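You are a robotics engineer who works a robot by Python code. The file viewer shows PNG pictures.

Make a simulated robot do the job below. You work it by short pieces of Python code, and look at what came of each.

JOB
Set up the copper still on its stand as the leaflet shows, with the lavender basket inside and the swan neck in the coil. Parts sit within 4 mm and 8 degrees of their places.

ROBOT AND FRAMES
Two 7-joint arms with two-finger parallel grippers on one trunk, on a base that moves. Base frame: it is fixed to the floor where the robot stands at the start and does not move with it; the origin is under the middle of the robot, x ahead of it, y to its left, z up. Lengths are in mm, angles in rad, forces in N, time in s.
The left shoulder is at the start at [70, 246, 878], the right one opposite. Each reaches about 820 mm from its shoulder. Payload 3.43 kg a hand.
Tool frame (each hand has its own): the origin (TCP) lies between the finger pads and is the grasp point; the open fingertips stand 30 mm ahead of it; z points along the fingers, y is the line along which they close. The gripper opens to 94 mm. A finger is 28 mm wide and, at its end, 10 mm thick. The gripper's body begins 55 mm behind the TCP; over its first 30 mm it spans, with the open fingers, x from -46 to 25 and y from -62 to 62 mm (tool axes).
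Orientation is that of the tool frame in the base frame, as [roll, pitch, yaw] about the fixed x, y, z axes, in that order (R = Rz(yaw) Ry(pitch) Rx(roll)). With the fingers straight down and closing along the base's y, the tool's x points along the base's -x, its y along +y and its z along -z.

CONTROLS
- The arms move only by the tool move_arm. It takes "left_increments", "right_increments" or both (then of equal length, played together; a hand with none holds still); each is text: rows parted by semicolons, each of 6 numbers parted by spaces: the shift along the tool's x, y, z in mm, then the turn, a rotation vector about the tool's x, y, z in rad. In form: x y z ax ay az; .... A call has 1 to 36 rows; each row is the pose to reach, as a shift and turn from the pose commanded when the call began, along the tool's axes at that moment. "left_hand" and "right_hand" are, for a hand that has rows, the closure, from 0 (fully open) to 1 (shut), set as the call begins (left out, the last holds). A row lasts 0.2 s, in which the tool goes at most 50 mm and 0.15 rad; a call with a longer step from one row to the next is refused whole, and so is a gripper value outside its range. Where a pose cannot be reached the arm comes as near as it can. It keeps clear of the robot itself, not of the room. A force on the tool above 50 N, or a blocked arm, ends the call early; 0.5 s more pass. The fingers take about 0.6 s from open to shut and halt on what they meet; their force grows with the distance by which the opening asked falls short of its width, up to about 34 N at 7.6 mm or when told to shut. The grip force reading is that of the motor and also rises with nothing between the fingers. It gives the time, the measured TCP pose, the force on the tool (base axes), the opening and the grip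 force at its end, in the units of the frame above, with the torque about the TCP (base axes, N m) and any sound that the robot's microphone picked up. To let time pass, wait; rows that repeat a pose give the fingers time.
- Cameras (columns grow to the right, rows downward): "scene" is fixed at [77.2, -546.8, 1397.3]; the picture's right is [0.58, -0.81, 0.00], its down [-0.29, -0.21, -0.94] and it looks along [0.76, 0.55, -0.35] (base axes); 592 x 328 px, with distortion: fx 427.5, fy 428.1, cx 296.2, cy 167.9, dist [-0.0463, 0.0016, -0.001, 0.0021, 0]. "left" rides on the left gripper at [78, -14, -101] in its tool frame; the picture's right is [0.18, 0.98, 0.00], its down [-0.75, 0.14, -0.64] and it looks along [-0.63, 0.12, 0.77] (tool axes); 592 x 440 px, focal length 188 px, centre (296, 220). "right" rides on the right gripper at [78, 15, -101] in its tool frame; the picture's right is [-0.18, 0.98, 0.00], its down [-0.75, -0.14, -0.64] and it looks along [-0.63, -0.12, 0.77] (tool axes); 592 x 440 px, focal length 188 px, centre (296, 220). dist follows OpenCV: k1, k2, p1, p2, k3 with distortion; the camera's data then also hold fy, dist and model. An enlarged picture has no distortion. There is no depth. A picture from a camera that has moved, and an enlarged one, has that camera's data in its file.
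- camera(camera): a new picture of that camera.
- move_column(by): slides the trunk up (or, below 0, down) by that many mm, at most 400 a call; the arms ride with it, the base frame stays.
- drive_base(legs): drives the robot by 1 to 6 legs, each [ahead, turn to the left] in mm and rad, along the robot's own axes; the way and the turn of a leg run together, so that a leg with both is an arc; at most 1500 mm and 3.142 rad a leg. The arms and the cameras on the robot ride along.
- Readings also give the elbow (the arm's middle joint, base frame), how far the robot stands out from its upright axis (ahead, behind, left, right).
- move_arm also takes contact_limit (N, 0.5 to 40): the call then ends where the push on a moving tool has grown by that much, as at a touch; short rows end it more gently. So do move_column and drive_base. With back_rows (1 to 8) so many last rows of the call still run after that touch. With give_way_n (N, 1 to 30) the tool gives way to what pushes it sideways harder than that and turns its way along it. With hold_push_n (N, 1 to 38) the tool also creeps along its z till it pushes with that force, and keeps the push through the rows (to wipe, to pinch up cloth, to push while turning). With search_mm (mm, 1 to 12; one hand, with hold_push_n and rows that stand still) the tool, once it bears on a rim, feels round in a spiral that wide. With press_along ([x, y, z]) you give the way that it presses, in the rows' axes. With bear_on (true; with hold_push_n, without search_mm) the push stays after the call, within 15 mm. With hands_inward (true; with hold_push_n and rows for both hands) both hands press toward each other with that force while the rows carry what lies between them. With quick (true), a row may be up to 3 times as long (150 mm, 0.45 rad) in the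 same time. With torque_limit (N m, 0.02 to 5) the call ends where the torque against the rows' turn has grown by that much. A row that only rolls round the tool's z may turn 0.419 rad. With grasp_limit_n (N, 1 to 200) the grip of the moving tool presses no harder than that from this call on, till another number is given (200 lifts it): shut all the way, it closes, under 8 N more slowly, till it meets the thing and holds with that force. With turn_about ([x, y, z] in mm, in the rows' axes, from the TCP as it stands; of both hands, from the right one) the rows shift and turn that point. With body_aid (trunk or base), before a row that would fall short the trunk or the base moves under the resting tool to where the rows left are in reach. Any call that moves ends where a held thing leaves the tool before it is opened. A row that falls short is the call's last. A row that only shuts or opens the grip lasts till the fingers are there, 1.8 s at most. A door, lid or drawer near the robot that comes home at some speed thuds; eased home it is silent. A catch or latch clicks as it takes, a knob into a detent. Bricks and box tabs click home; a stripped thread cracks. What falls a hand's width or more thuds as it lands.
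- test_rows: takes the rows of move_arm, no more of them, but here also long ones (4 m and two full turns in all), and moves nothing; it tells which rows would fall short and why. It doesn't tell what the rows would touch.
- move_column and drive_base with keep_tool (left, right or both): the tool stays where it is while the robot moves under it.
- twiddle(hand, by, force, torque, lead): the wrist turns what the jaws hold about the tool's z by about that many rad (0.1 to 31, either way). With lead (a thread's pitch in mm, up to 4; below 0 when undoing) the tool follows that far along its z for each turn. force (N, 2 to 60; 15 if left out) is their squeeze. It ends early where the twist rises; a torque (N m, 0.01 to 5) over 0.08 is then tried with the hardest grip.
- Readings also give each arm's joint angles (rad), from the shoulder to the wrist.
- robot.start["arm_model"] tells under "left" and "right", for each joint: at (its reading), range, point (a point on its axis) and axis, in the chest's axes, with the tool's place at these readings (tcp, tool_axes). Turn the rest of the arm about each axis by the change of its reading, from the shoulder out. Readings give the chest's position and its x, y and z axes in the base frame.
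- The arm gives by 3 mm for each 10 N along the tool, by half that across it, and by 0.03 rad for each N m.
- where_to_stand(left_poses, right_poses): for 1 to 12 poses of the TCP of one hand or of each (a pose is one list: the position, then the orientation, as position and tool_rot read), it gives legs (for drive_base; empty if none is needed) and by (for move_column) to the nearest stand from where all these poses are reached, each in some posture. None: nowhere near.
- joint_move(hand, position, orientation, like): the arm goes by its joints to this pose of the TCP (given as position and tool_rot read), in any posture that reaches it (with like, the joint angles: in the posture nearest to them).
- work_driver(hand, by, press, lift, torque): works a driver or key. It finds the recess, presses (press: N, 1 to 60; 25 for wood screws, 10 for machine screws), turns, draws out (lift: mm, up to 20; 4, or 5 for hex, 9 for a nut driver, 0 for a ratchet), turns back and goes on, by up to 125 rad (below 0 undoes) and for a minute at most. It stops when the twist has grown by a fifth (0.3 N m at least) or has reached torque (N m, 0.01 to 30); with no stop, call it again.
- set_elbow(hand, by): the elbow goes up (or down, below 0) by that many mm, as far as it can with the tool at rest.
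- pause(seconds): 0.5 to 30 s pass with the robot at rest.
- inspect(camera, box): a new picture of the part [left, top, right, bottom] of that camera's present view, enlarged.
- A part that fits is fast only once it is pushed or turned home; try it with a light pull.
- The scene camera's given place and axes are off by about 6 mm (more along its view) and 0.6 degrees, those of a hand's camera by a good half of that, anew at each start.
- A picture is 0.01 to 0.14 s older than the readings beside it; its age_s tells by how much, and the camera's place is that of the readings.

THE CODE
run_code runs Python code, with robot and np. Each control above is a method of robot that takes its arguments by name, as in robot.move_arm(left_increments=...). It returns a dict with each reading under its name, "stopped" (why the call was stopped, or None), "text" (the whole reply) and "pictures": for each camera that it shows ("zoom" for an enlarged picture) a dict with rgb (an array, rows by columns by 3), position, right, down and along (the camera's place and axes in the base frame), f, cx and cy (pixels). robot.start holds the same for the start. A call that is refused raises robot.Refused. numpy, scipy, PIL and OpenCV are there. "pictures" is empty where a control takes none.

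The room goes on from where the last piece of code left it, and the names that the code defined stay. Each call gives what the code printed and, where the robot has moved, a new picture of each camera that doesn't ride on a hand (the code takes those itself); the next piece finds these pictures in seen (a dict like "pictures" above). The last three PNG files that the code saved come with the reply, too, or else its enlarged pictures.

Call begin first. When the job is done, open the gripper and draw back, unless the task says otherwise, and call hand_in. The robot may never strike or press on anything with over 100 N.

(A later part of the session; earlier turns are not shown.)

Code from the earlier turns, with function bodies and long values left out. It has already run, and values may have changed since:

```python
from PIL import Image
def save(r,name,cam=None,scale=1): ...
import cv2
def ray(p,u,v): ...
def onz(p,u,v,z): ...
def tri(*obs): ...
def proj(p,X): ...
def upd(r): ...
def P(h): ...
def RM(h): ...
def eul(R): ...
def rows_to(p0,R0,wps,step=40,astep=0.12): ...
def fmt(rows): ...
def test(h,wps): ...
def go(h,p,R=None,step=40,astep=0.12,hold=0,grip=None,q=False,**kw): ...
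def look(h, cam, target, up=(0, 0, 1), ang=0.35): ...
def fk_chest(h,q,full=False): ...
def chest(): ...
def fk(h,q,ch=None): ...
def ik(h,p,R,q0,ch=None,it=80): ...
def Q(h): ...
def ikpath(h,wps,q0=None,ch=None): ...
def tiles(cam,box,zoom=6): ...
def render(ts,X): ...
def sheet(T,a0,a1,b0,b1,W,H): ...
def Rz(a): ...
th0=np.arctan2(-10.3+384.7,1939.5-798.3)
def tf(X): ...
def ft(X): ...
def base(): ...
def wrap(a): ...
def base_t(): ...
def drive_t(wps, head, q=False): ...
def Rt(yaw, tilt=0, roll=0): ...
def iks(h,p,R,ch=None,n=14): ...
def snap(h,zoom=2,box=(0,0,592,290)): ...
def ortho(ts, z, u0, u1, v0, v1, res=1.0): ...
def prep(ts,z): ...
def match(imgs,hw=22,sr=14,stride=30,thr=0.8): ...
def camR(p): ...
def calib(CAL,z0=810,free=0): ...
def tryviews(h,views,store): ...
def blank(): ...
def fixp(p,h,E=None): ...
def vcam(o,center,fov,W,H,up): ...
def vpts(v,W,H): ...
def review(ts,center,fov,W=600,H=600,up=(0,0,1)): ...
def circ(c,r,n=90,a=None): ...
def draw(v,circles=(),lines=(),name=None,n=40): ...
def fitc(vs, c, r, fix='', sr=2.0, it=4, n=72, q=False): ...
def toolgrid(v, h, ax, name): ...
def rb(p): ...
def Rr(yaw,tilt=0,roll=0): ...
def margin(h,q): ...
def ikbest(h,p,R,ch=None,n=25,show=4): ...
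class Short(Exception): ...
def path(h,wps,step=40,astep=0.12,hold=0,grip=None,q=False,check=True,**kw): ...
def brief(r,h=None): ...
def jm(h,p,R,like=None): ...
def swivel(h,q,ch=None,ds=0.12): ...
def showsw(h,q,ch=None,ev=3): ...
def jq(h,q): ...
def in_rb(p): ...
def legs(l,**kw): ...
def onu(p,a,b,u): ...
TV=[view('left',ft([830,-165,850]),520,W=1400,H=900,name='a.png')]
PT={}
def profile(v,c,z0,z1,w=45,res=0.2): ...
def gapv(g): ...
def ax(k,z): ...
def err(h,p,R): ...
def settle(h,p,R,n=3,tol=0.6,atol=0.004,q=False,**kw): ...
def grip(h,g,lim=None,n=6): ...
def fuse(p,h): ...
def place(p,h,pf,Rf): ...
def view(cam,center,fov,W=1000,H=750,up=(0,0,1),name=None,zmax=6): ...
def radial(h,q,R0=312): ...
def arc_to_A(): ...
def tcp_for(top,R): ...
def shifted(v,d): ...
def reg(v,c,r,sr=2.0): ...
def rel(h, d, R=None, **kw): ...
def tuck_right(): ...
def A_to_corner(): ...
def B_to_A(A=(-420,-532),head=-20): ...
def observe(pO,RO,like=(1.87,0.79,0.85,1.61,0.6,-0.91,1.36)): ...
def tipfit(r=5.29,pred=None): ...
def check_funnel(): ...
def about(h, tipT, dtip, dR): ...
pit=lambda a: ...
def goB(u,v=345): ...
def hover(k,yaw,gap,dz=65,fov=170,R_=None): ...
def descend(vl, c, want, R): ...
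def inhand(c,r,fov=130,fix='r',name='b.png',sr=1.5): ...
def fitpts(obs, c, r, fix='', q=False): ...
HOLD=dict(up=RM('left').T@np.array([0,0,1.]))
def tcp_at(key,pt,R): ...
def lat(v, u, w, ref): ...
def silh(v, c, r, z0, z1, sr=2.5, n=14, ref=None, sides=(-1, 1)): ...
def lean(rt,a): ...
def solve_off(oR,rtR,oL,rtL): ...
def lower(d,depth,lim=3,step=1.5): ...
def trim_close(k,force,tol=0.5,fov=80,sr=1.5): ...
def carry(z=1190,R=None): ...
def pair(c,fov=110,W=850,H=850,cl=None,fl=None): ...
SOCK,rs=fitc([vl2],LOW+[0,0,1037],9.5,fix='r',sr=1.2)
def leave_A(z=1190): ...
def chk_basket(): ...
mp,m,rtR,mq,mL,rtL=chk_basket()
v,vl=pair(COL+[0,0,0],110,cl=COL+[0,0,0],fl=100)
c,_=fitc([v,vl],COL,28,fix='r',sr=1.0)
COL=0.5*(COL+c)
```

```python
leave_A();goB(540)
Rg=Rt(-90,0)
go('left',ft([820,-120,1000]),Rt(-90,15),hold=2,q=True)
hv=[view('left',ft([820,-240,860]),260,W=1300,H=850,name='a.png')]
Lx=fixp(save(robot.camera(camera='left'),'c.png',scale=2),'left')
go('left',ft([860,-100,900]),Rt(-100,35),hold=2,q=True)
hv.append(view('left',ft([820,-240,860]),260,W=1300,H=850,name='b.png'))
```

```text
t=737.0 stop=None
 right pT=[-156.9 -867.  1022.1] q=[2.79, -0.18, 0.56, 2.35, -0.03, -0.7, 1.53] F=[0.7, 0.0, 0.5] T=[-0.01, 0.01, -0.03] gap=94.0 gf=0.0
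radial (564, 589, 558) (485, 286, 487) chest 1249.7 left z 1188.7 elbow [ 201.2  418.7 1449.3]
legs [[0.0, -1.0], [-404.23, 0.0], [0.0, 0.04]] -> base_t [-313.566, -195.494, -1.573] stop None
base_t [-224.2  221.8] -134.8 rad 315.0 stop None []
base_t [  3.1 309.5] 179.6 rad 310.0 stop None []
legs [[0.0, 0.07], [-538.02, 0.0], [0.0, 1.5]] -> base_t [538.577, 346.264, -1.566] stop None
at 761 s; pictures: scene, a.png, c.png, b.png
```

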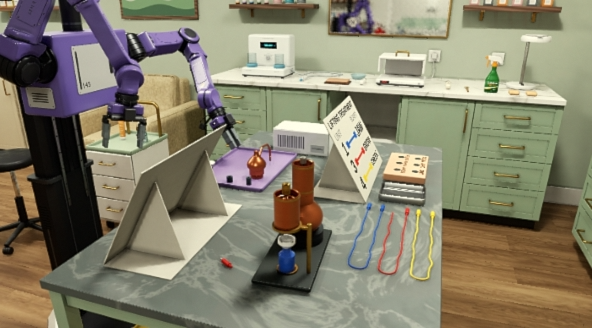

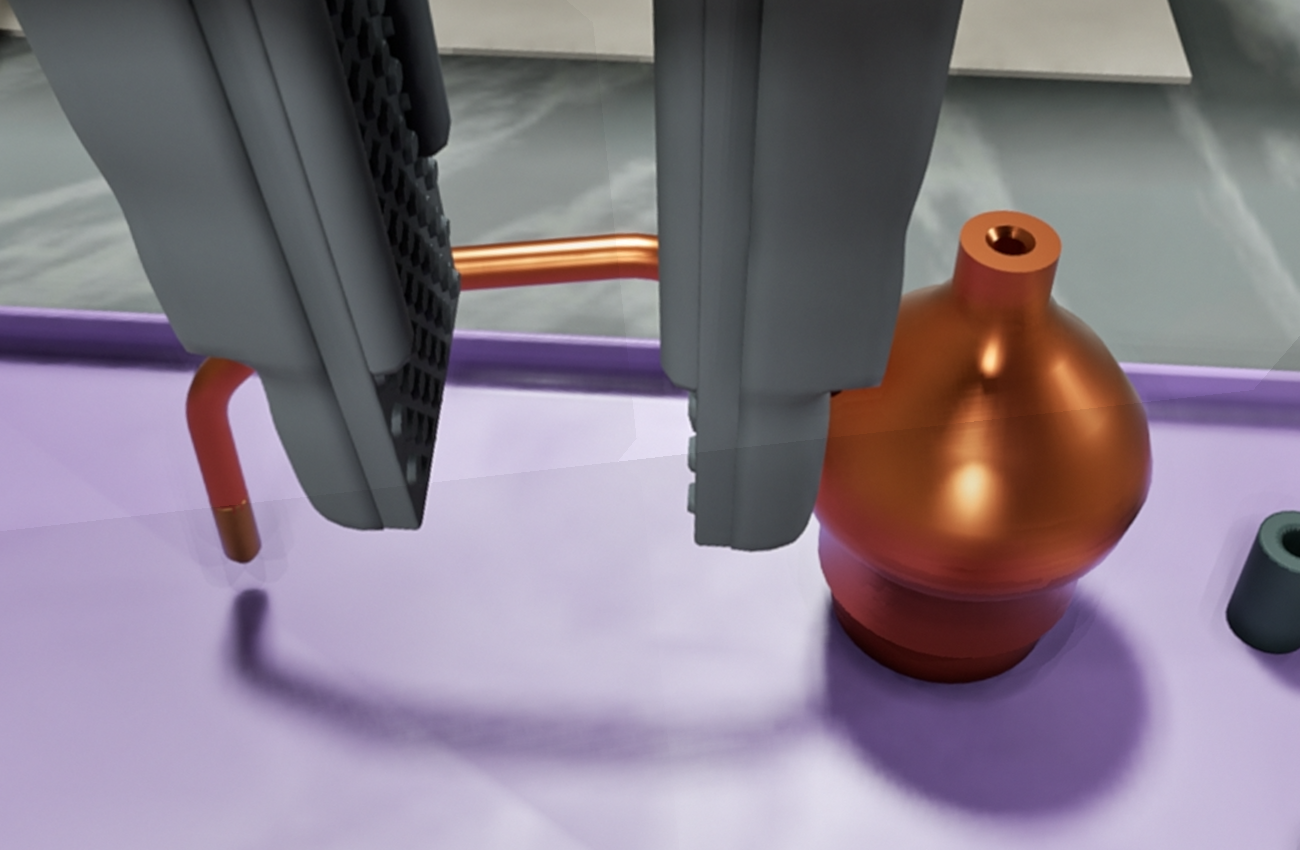

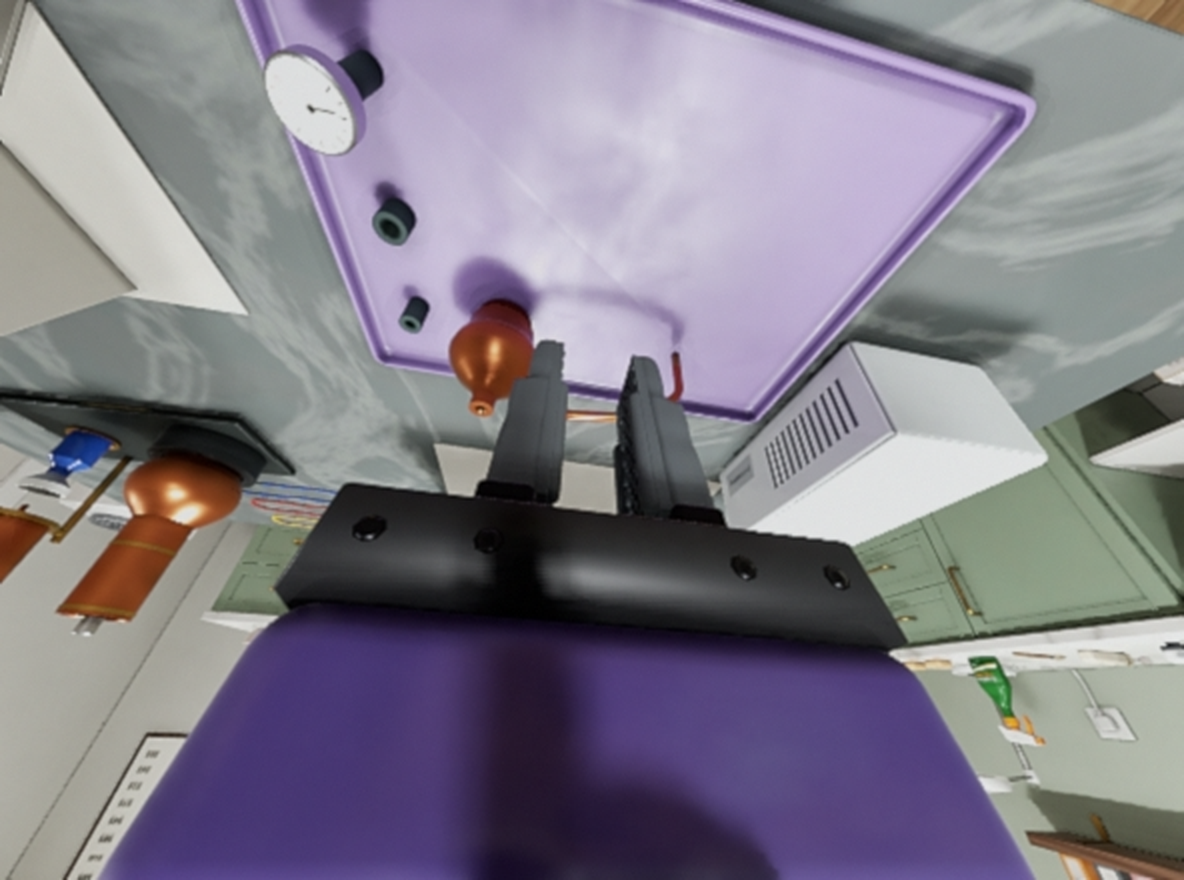

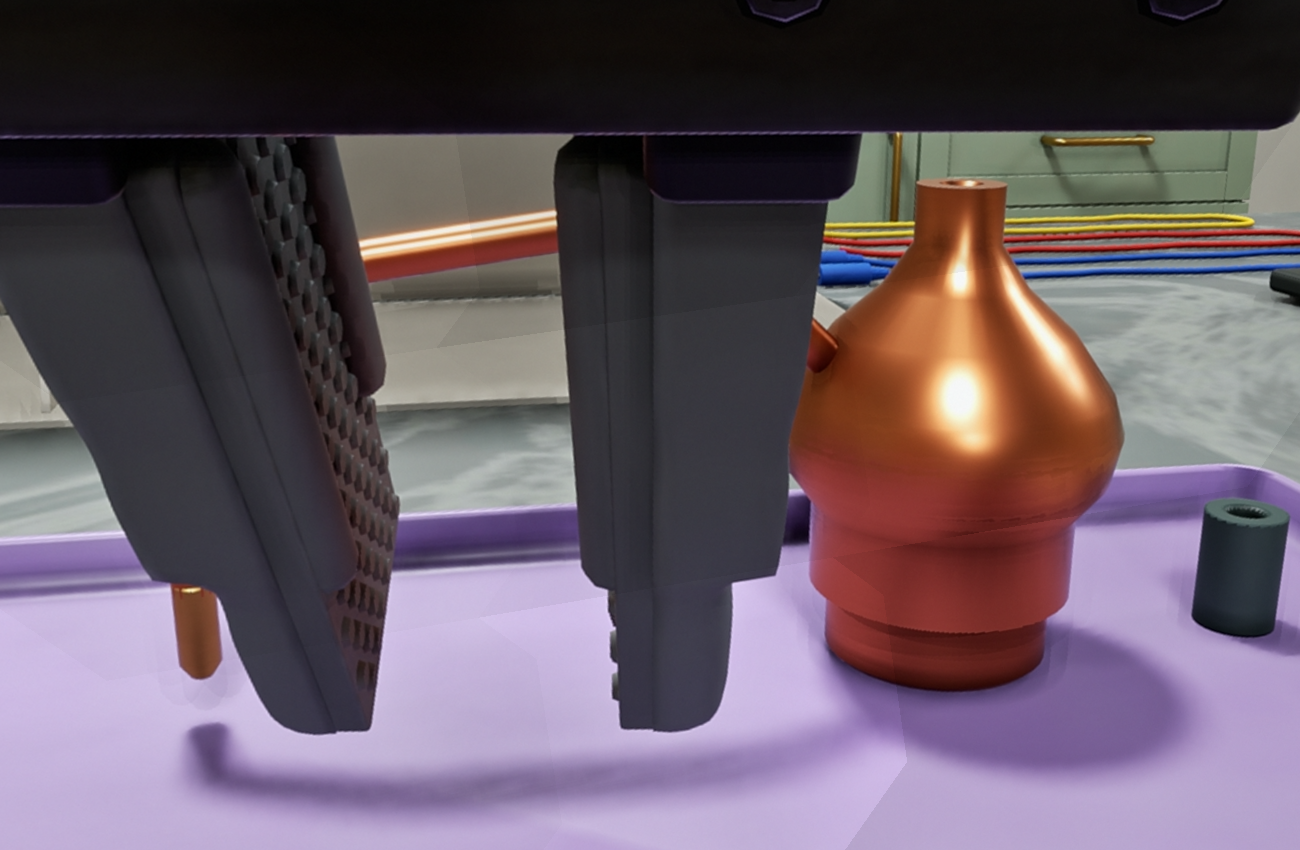

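```python
go('left',ft([830,-90,930]),Rt(-90,25),hold=2,q=True,grip=0.0)
hv.append(view('left',ft([820,-240,860]),260,W=1300,H=850))
tipH,e=tri((hv[0],243,557),(hv[1],200,675),(TV[0],542,296),(TV[1],558,305));print('tip',tf(tipH),e)
cH,rH=fitc([hv[0],hv[2]]+TV[:2],*PT['head'],sr=1.5)
d=tipH-cH;print('reach',np.hypot(*d[:2]),'dir',np.degrees(np.arctan2(*tf(tipH)[1::-1]-tf(cH)[1::-1])),'dz',d[2])
dn=d*[1,1,0]/np.hypot(*d[:2])
A_,Z_=np.meshgrid(np.arange(-45,175,.16),np.arange(930,795,-.16))
im=render(hv[2]['ts'],cH*[1,1,0]+A_[...,None]*dn+Z_[...,None]*np.array([0,0,1.]))
for a in range(-40,175,10):
    x=int((a+45)/.16);im[:,x]=im[:,x]//2+np.array([0,110,0],np.uint8);cv2.putText(im,str(a),(x-10,12),0,.4,(255,255,0),1)
for a in range(800,930,10):
    x=int((930-a)/.16);im[x]=im[x]//2+np.array([0,110,0],np.uint8);cv2.putText(im,str(a),(0,x),0,.4,(255,255,0),1)
Image.fromarray(im).save('a.png')
print('sign base corner',tf(onz(TV[1],1172,195,803)),tf(onz(TV[1],1220,30,803)))
S2=seen['scene'];X0=onz(TV[1],1172,195,803)
print('sign top near corner',onu(S2,322.5,120.5,tf(X0)[0]),'foot',onu(S2,365,202,tf(X0)[0]));blank()
```

```text
tip [ 910.1 -236.9  815.1] [0.3, 0.5, 0.8, 0.8]
fit [755.54, -244.37, 906.38] r 8.98 n 258 med 0.11
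reach 154.73922709647982 dir 2.7618094850972277 dz -91.22803935818149
sign base corner [ 659.3 -472.3  803. ] [ 658.4 -670.5  803. ]
sign top near corner [ 659.3 -506.4 1067.7] foot [ 659.3 -653.2  810.1]
at 762 s; pictures: scene, a.png, z.png
```

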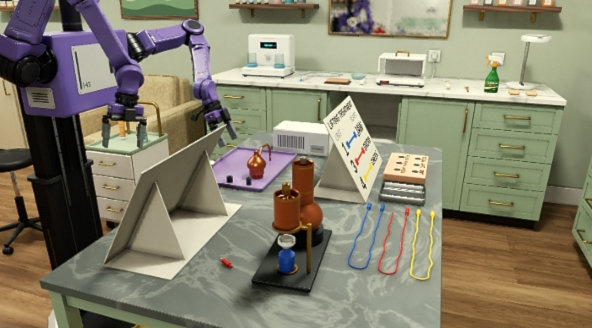

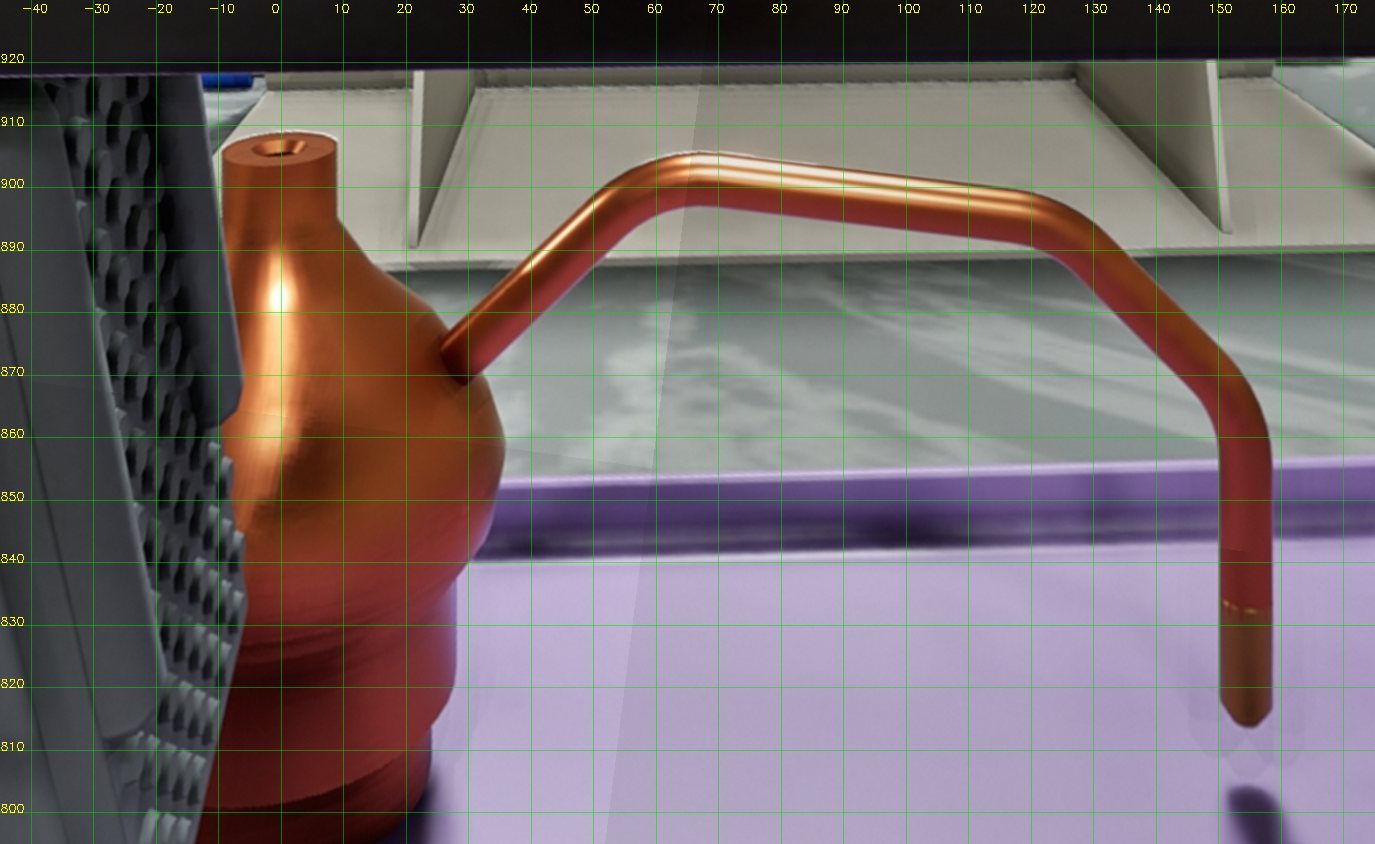

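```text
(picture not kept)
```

```python
PT['head']=(cH,9.0)
p=ax('head',1010)
path('left',[(ft([800,-130,1010]),Rt(-90,0)),(p,Rt(-170,0)),(p,Rt(-267.2,0))],astep=0.14,grip=gapv(38))
Rg,c,vl=hover('head',-267.2,38,dz=60,fov=110)
```

```text
t=768.3 stop=None
 left pT=[ 756.4 -242.8 1009.6] q=[1.66, 0.66, 1.29, 1.37, -0.97, -1.63, -1.92] F=[-0.4, -0.5, 0.0] T=[0.05, -0.02, -0.01] gap=38.1 gf=0.0
t=769.7 stop=None
 left pT=[ 755.3 -246.9  965.4] q=[1.59, 0.63, 1.26, 1.32, -1.03, -1.53, -1.97] F=[-0.2, 0.2, -0.9] T=[0.0, 0.02, 0.02] gap=38.1 gf=0.3
fit [755.05, -245.79, 906.38] r 9.0 n 72 med 0.03
fit [755.06, -245.82, 906.43] r 9.0 n 72 med 0.03
in tool [-0.5  0.1 59.5]
at 770 s; pictures: scene, a.png, z.png
```

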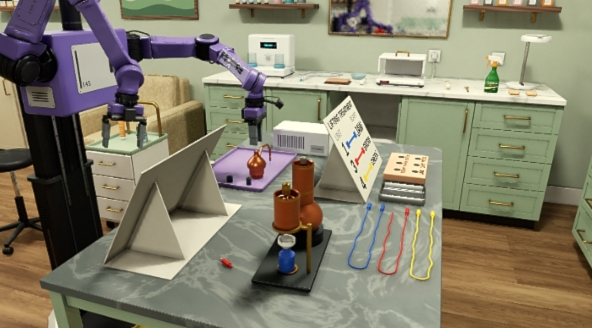

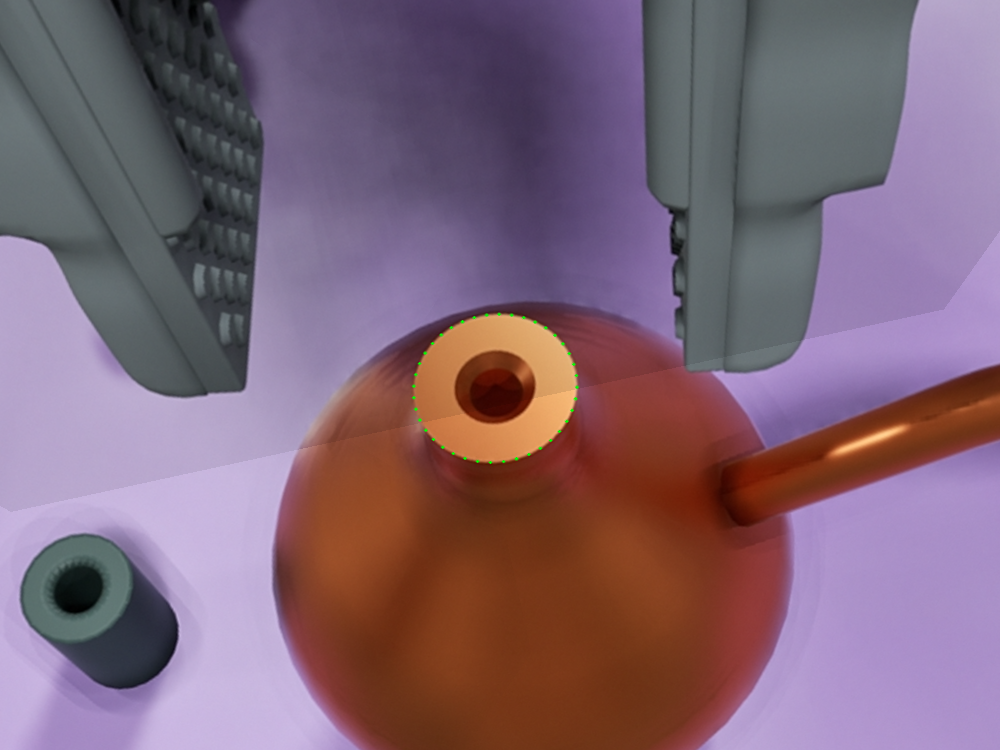

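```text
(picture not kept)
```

```python
PT['head']=(c,9.0)
descend(vl,c,[0,0,19.3],Rg)
t,vl=inhand(c,9.0,fov=80,name='a.png',sr=1.5)
if abs(t[1])>0.5 or abs(t[2]-19.3)>0.8:
    rel('left',RM('left')@np.array([0,t[1],t[2]-19.3]),hold=2,q=True)
    t,vl=inhand(c,9.0,fov=80,name='a.png',sr=1.5)
def neckview(name):
    R=RM('left');return view('left',P('left')+R@np.array([0,-70,75.]),290,W=1300,H=800,up=-R[:,0],name=name)
n0=neckview('b.png');blank()
```

```text
t=772.2 stop=None
 left pT=[ 756.1 -244.4  925.7] q=[1.53, 0.6, 1.24, 1.27, -1.08, -1.45, -2.01] F=[-0.8, 0.3, -0.8] T=[0.03, 0.0, -0.01] gap=38.1 gf=0.1
fit [755.65, -244.64, 907.14] r 9.0 n 72 med 0.02
in tool [0.36, 0.1, 18.88]
at 772 s; pictures: scene, a.png, b.png, z.png
```

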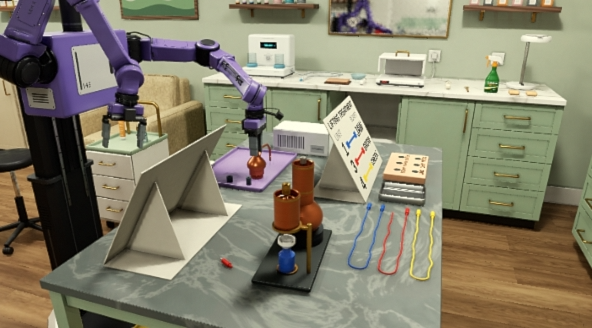

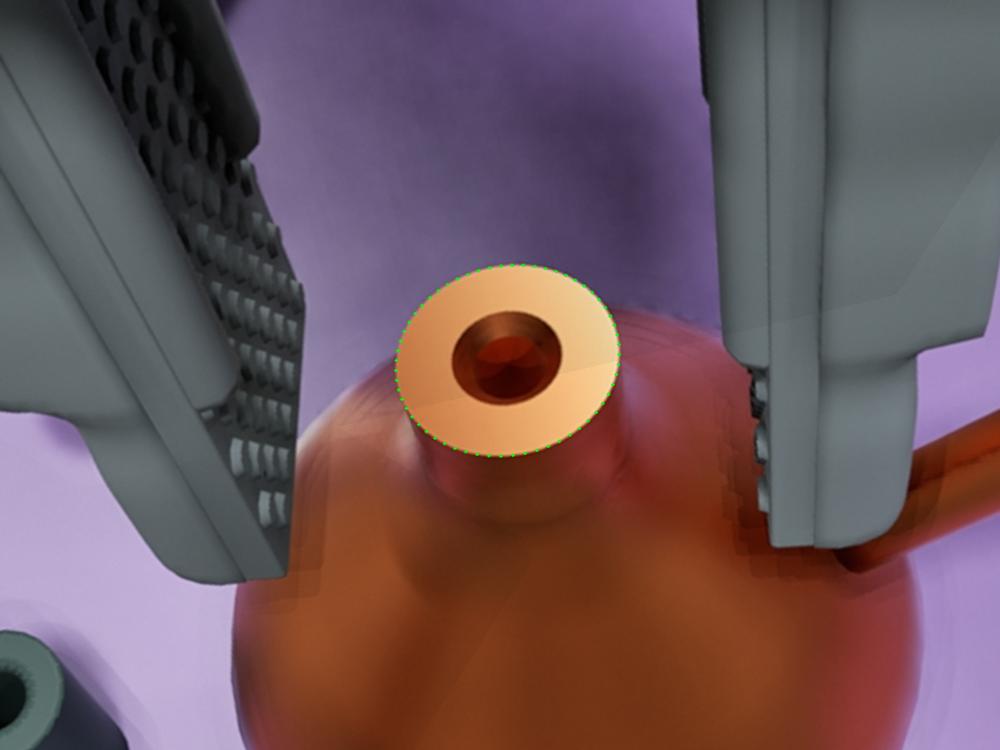

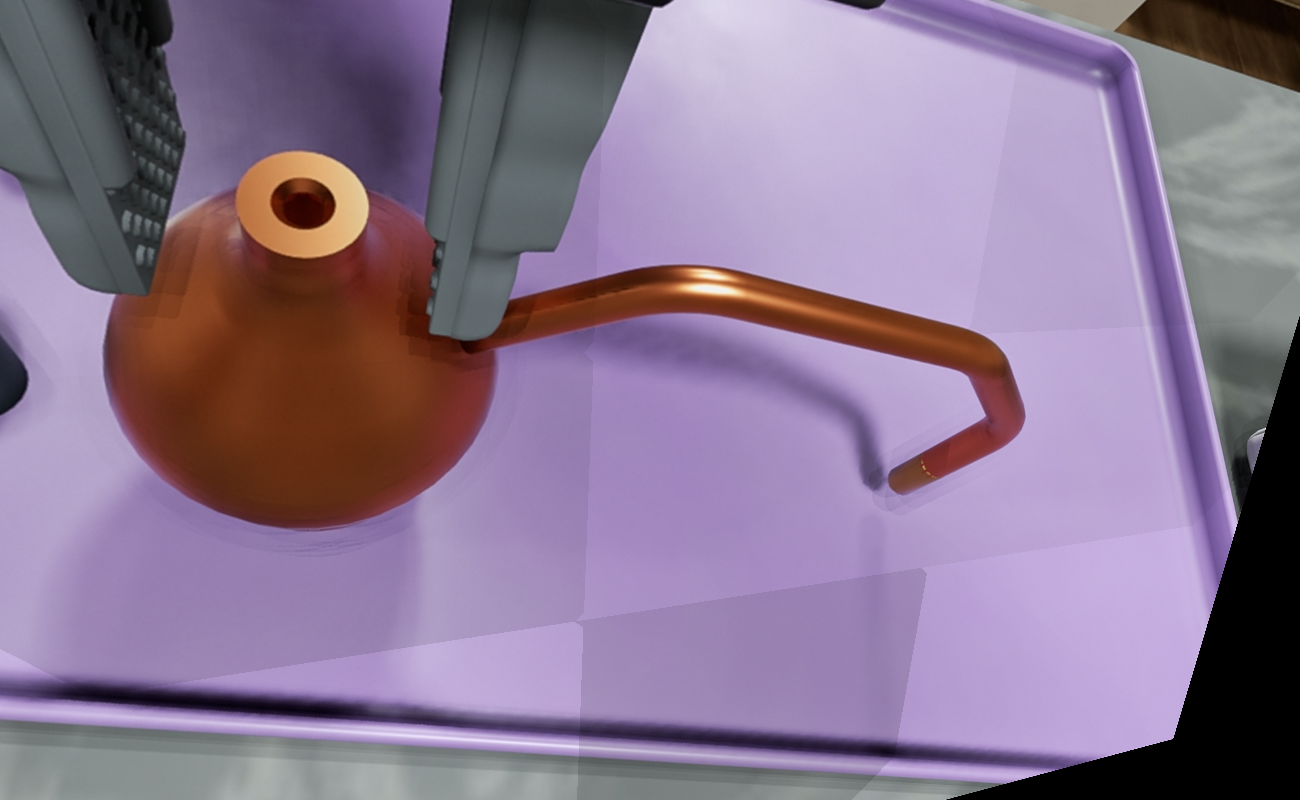

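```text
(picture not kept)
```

```python
def toolview(v,name=None,center=(0,-70,75.),fov=290,W=1300,H=800):
    # the same virtual view in the tool frame, free of reading noise
    o=v['ts'][0]['position'];vv=vcam(np.array(o),v['tp']+v['tR']@np.array(center),fov,W,H,-v['tR'][:,0]);vv['rgb']=render(v['ts'],vpts(vv,W,H));vv['tp'],vv['tR']=v['tp'],v['tR'];return vv
grip('left',1.0,200,n=6)
n1=neckview(None)
r_=rel('left',[0,0,25],step=2.5,hold=4)
n2=neckview(None)
a,b,c_=[toolview(x)['rgb'] for x in (n0,n1,n2)]
Image.fromarray(np.stack([a[...,1],b[...,1],c_[...,1]],-1)).save('a.png')
vs=view('scene',P('left')+Rz(th0)@np.array([70,0,-70]),220,name='b.png');blank()
```

```text
t=773.8 stop=None
 left pT=[ 756.4 -244.9  926.1] q=[1.53, 0.6, 1.24, 1.26, -1.07, -1.46, -2.01] F=[0.7, 0.3, -0.3] T=[0.01, -0.01, 0.0] gap=17.2 gf=34.0
t=776.7 stop=None
 left pT=[ 755.5 -245.   950.8] q=[1.57, 0.62, 1.26, 1.3, -1.04, -1.51, -1.99] F=[0.5, 0.0, -1.4] T=[-0.01, 0.0, -0.02] gap=17.2 gf=34.0
at 777 s; pictures: scene, a.png, b.png, z.png
```

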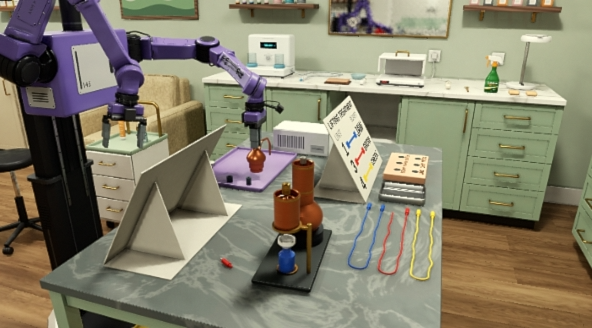

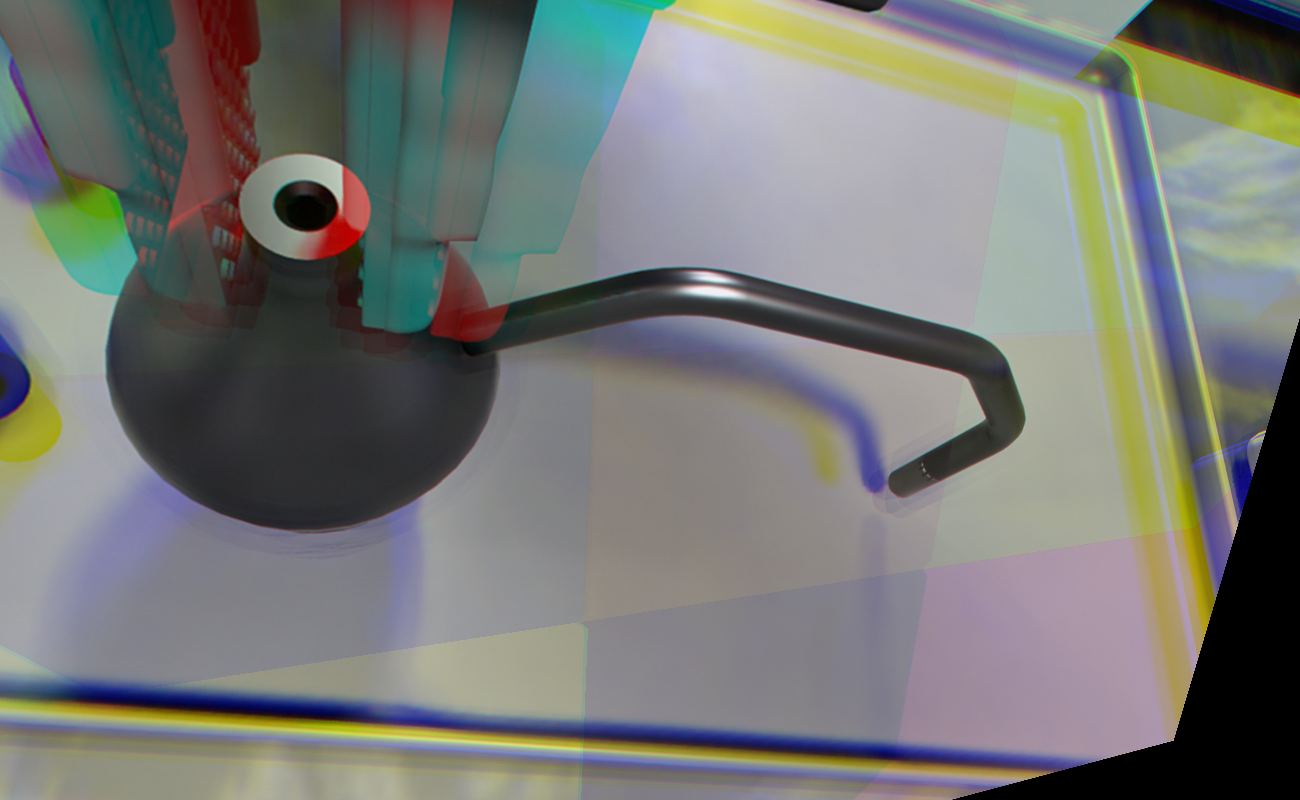

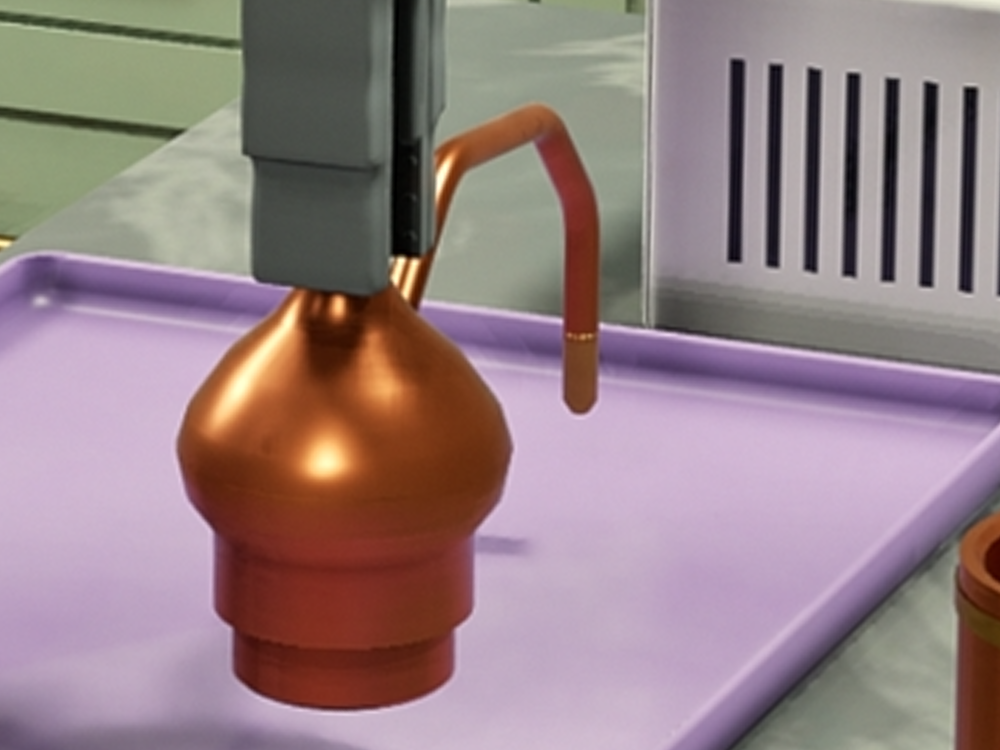

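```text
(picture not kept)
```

```python
HOLD.clear();HOLD['top']=np.array([0.36,0.1,18.9]);HOLD['bot']=HOLD['top']+[0,0,102.8]
o,d=ray(n0,897,483);oT=n0['tR'].T@(o-n0['tp']);dT=n0['tR'].T@d;X=oT+dT*(18.9+90.5-oT[2])/dT[2];print('tip in tool',X, n0['tR'].T@(tipH-n0['tp']))
HOLD['tip']=np.array([X[0],-154.5,111.2])
p=P('left');path('left',[(np.array([p[0],p[1],1130]),None),(rb([410,170,1200]),Rr(-177,0))],step=20,astep=0.08)
B_to_A((-328,-595),-35)
Rg=Rt(-86.8,0)
p1=tcp_at('bot',COL+[0,0,50],Rg)
pm=0.5*(P('left')+p1);pm[2]=1205
path('left',[(pm,Rt(-160,0)),(p1,Rg)],step=15,astep=0.07,hold=1)
n3=neckview(None);Image.fromarray(np.stack([toolview(n2)['rgb'][...,1]]+[toolview(n3)['rgb'][...,1]]*2,-1)).save('b.png')
Image.fromarray(n3['rgb']).save('a.png');blank()
```

```text
tip in tool [   1.7 -153.9  109.4] [   0.4 -154.4  111.1]
t=781.2 stop=None
 left pT=[ 709.6  -60.2 1198.7] q=[2.24, 0.92, 1.28, 2.07, -0.47, -1.96, -1.35] F=[-0.9, 0.4, -2.1] T=[-0.03, -0.02, -0.01] gap=17.2 gf=33.7
radial (563, 588, 558) (529, 336, 482) chest 1249.1 left z 1198.7 elbow [ 234.8  457.1 1362.8]
legs [[0.0, -1.52], [539.48, 0.0], [0.0, -0.06]] -> base_t [1.852, 323.229, 3.121] stop None
base_t [-217.5  236.8] -134.8 rad 322.0 stop None []
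base_t [-310.9 -191.6] -89.6 rad 365.0 stop None []
legs [[0.0, -0.05], [403.74, 0.0], [0.0, 1.0]] -> base_t [-329.438, -596.424, -0.613] stop None
t=809.0 stop=None
 left pT=[ 364.  -539.6 1202. ] q=[2.42, 0.99, 0.75, 1.34, -0.49, -1.97, -0.08] F=[0.1, 0.1, -1.7] T=[-0.02, -0.03, 0.0] gap=17.2 gf=34.3
at 809 s; pictures: scene, b.png, a.png, z.png
```

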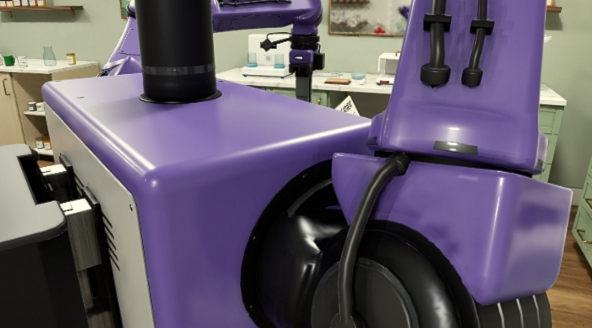

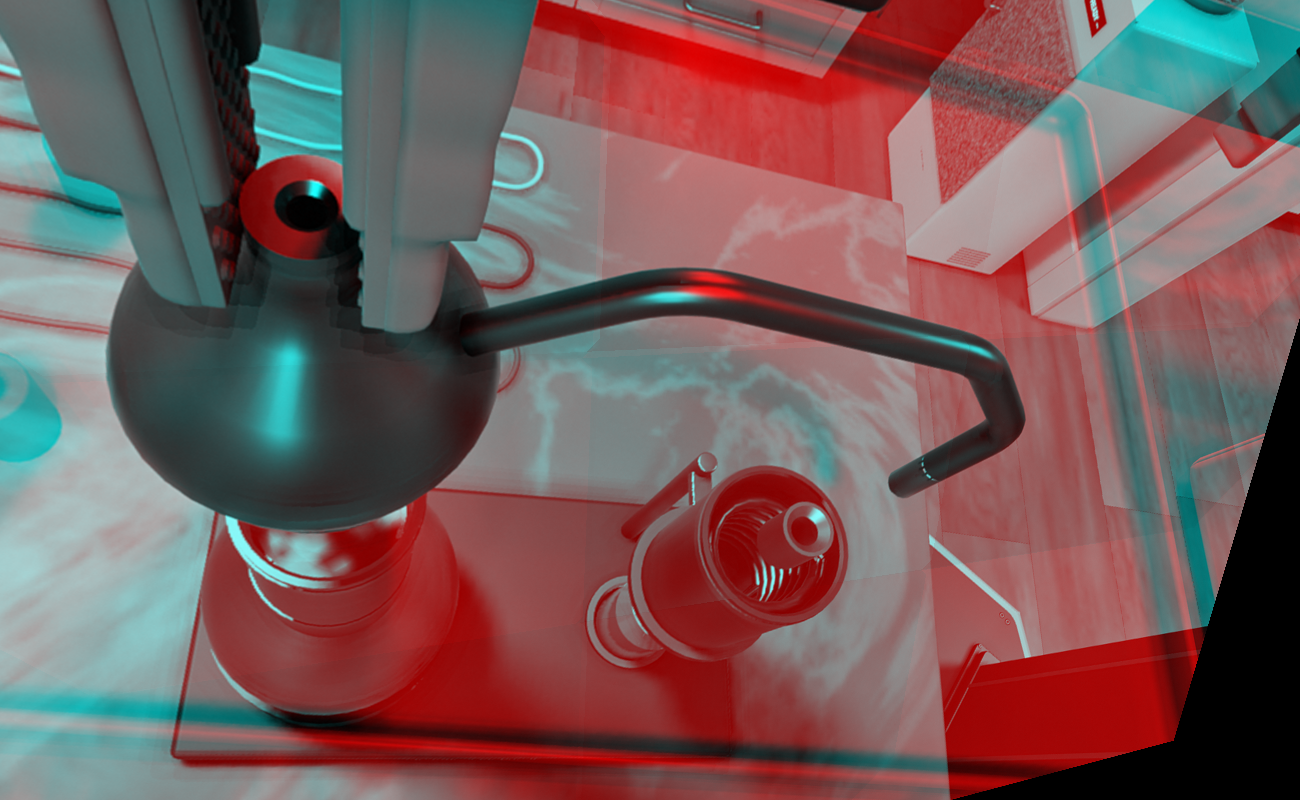

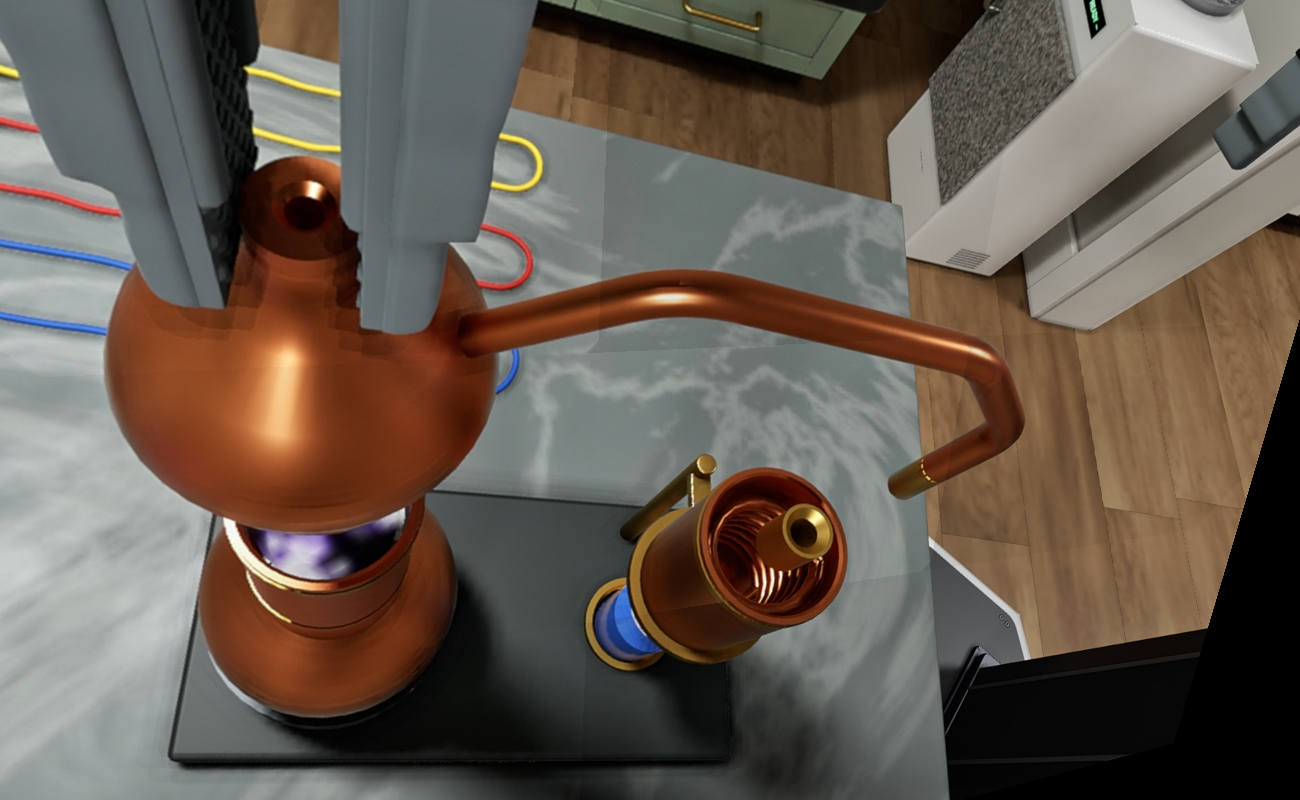

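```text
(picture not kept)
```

```python
observe(ft([60,-690,1005]),Rt(35,92,180))
p1=tcp_at('bot',COL+[0,0,20],Rg)
go('left',p1,Rg,step=5,contact_limit=3,hold=2)
def chk_head():
    tp,tR=P('left'),RM('left');zb=(tp+tR@HOLD['bot'])[2];zt=(tp+tR@HOLD['tip'])[2]
    va=view('right',COL+[0,0,15],100,W=700,H=700);vb=view('right',SOCK+[0,0,12],70,W=700,H=700)
    vc=view('left',SOCK+[0,0,10],70,W=700,H=700);vd=view('left',COL+[0,0,15],130,W=700,H=700,up=-tR[:,0])
    Image.fromarray(np.vstack([np.hstack([va['rgb'],vb['rgb']]),np.hstack([vd['rgb'],vc['rgb']])])).save('a.png')
    print('right: column, spigot, collar');a,rA=silh(va,COL,28,985,1020);b,_=silh(va,COL,23.9,max(zb+2,1034),zb+14,sr=3.5);b2,_=silh(va,COL,28,zb+18,zb+30,sr=3.5)
    print('right: socket, tip');c,rB=silh(vb,SOCK,9.5,1020,1033);d,_=silh(vb,SOCK,4.2,max(zt+5,1039),zt+26,sr=4)
    print('left: socket, tip');cs,_=fitc([vc],SOCK,9.5,fix='zr',sr=2);e,rC=silh(vc,SOCK,4.2,max(zt+5,1039),zt+26,sr=4)
    cc,_=fitc([vd],COL,28,fix='zr',sr=1.5);bot=vd['tp']+vd['tR']@HOLD['bot'];rD=lat(vd,350,350,COL)[2]
    oS=solve_off(b.mean()-a.mean(),rA,(bot-cc)@rD,rD);oT=solve_off(d[0]-c.mean(),rB,e[0]-(cs-SOCK)@rC,rC)
    print('spigot off',Rz(-th0)@oS,'tip off',Rz(-th0)@oT,'zb',zb,'zt',zt,'tilt',Rz(-th0)@tR[:,2]*1000);blank()
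    return oS,oT
oS,oT=chk_head()
```

```text
t=811.4 stop=None
 right pT=[  70.2 -799.1 1048.9] q=[1.74, 0.5, 0.94, 1.72, 0.61, -0.74, 1.17] F=[-0.1, -0.9, 0.1] T=[0.01, -0.02, 0.01] gap=94.0 gf=0.1
t=813.3 stop=None
 right pT=[  59.2 -691.3 1004.3] q=[0.37, 0.44, 1.95, 1.94, 0.45, 0.05, 0.03] F=[-0.1, -1.2, 1.0] T=[0.02, -0.01, -0.01] gap=94.0 gf=0.1
t=815.0 stop=None
 left pT=[ 365.3 -539.3 1172.9] q=[2.37, 1.03, 0.77, 1.39, -0.57, -1.9, -0.09] F=[-0.5, 0.0, -2.1] T=[-0.03, -0.04, 0.0] gap=17.2 gf=33.7
right: column, spigot, collar
  silh: offset at z0 0.40, at z1 0.15, r 27.93 rt [0.5, -0.87, 0.0]
  silh: offset at z0 0.28, at z1 0.21, r 23.80 rt [0.5, -0.87, 0.0]
  silh: offset at z0 0.21, at z1 0.21, r 27.79 rt [0.5, -0.87, 0.0]
right: socket, tip
  silh: offset at z0 -0.65, at z1 -0.70, r 9.43 rt [0.68, -0.74, 0.0]
  silh: offset at z0 -0.24, at z1 -0.24, r 4.12 rt [0.68, -0.74, 0.0]
left: socket, tip
fit [209.24, -548.13, 1035.56] r 9.5 n 69 med 0.05
  silh: offset at z0 0.08, at z1 0.08, r 4.12 rt [-0.53, 0.85, 0.0]
fit [363.77, -538.73, 1031.5] r 28.0 n 31 med 0.07
spigot off [0.6 0.4 0. ] tip off [1.3 0.6 0. ] zb 1051.1996833607793 zt 1062.095015213574 tilt [   -2.3    -4.1 -1000. ]
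at 815 s; pictures: scene, a.png, z.png
```

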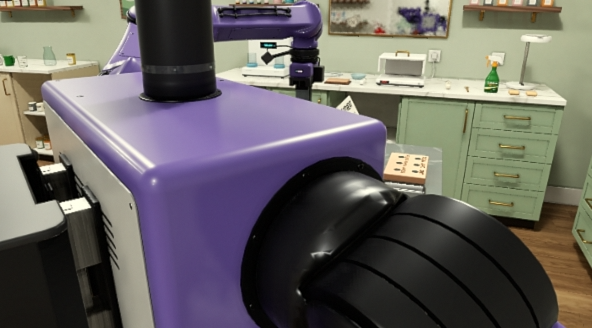

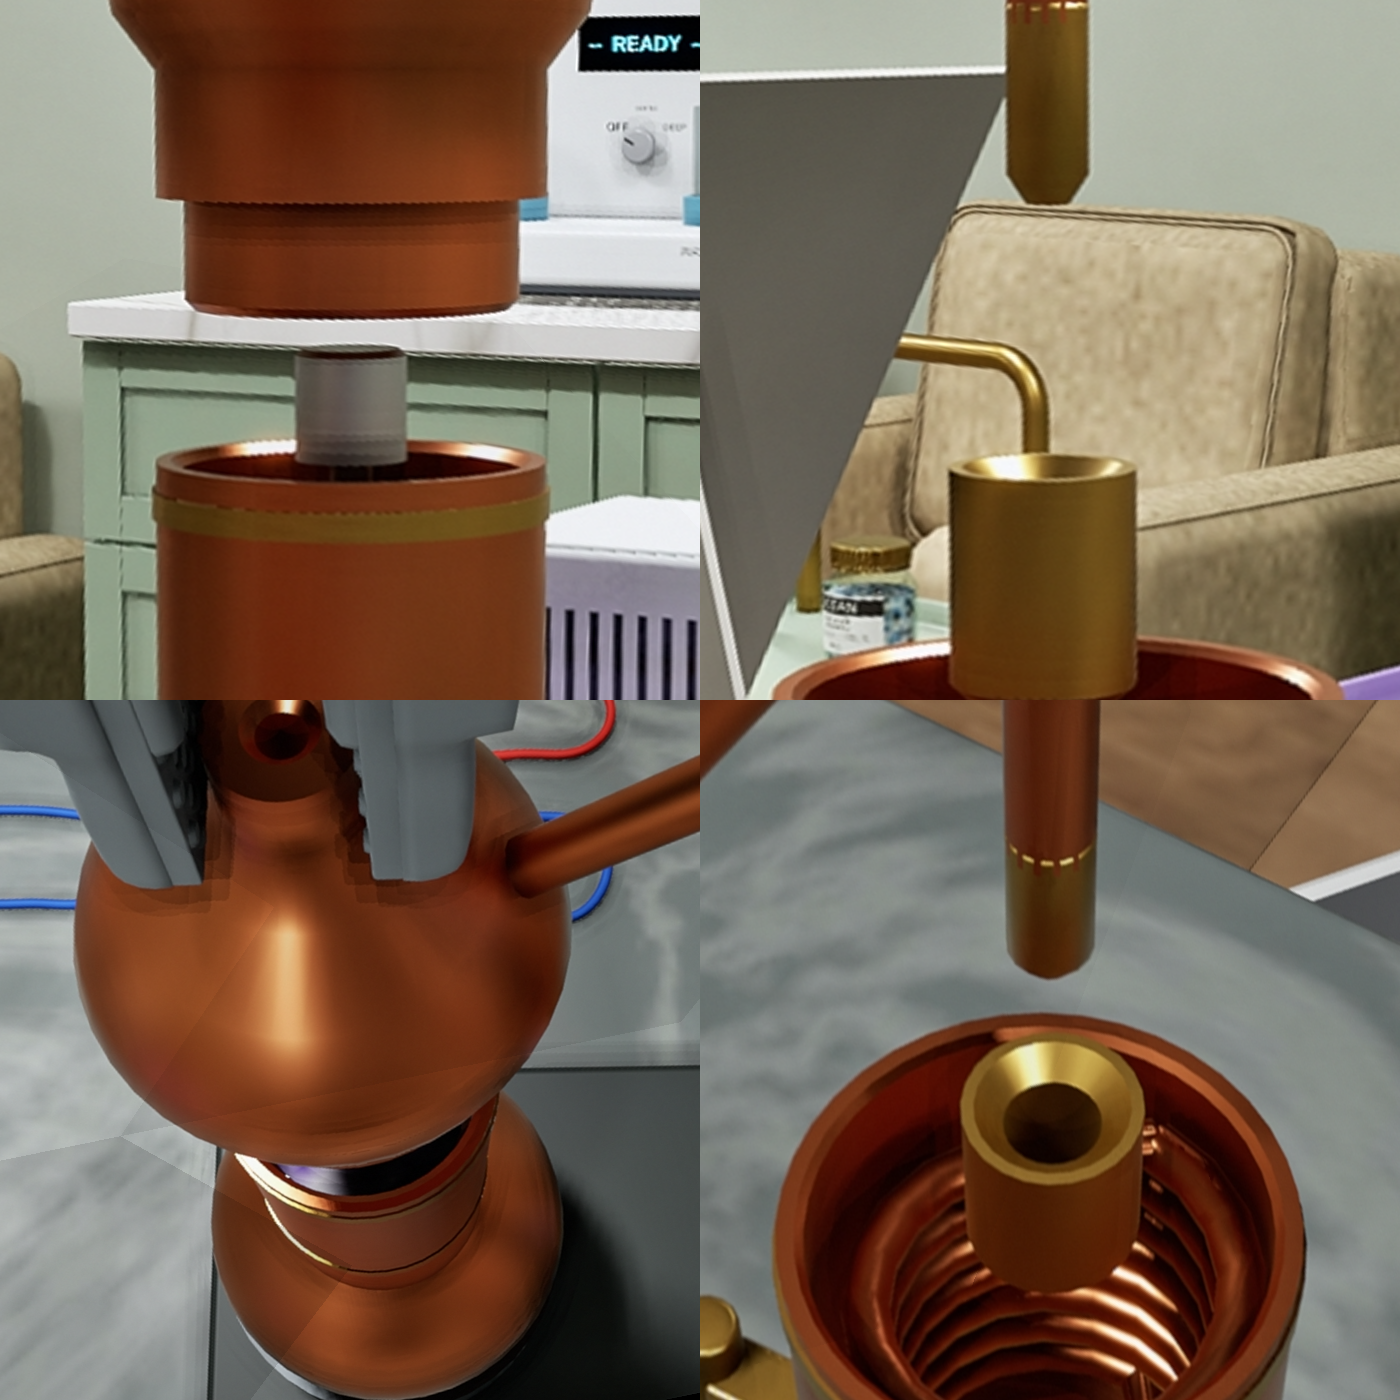

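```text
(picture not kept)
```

```python
r=rel('left',-oS+[0,0,-16],step=2.5,contact_limit=2.5,hold=2)
oS,oT=chk_head()
```

```text
t=817.0 stop=None
 left pT=[ 364.6 -540.1 1156. ] q=[2.35, 1.04, 0.77, 1.41, -0.6, -1.86, -0.1] F=[-0.5, 0.3, -2.1] T=[0.0, -0.02, 0.0] gap=17.2 gf=33.6
right: column, spigot, collar
  silh: offset at z0 -0.20, at z1 -0.50, r 27.90 rt [0.5, -0.87, 0.0]
  silh: offset at z0 -0.56, at z1 -0.63, r 23.93 rt [0.5, -0.87, 0.0]
  silh: offset at z0 -0.56, at z1 -0.56, r 27.86 rt [0.5, -0.87, 0.0]
right: socket, tip
  silh: offset at z0 -1.05, at z1 -1.10, r 9.43 rt [0.68, -0.74, 0.0]
  silh: offset at z0 -1.04, at z1 -1.12, r 4.08 rt [0.68, -0.74, 0.0]
left: socket, tip
fit [210.23, -547.85, 1035.56] r 9.5 n 60 med 0.06
  silh: offset at z0 0.08, at z1 0.08, r 4.12 rt [-0.53, 0.85, 0.0]
fit [364.24, -538.26, 1031.5] r 28.0 n 29 med 0.08
spigot off [-0.2  0.2  0. ] tip off [0.6 0.5 0. ] zb 1034.2996731595347 zt 1045.1977551352031 tilt [   -2.5    -2.2 -1000. ]
at 817 s; pictures: scene, a.png, z.png
```

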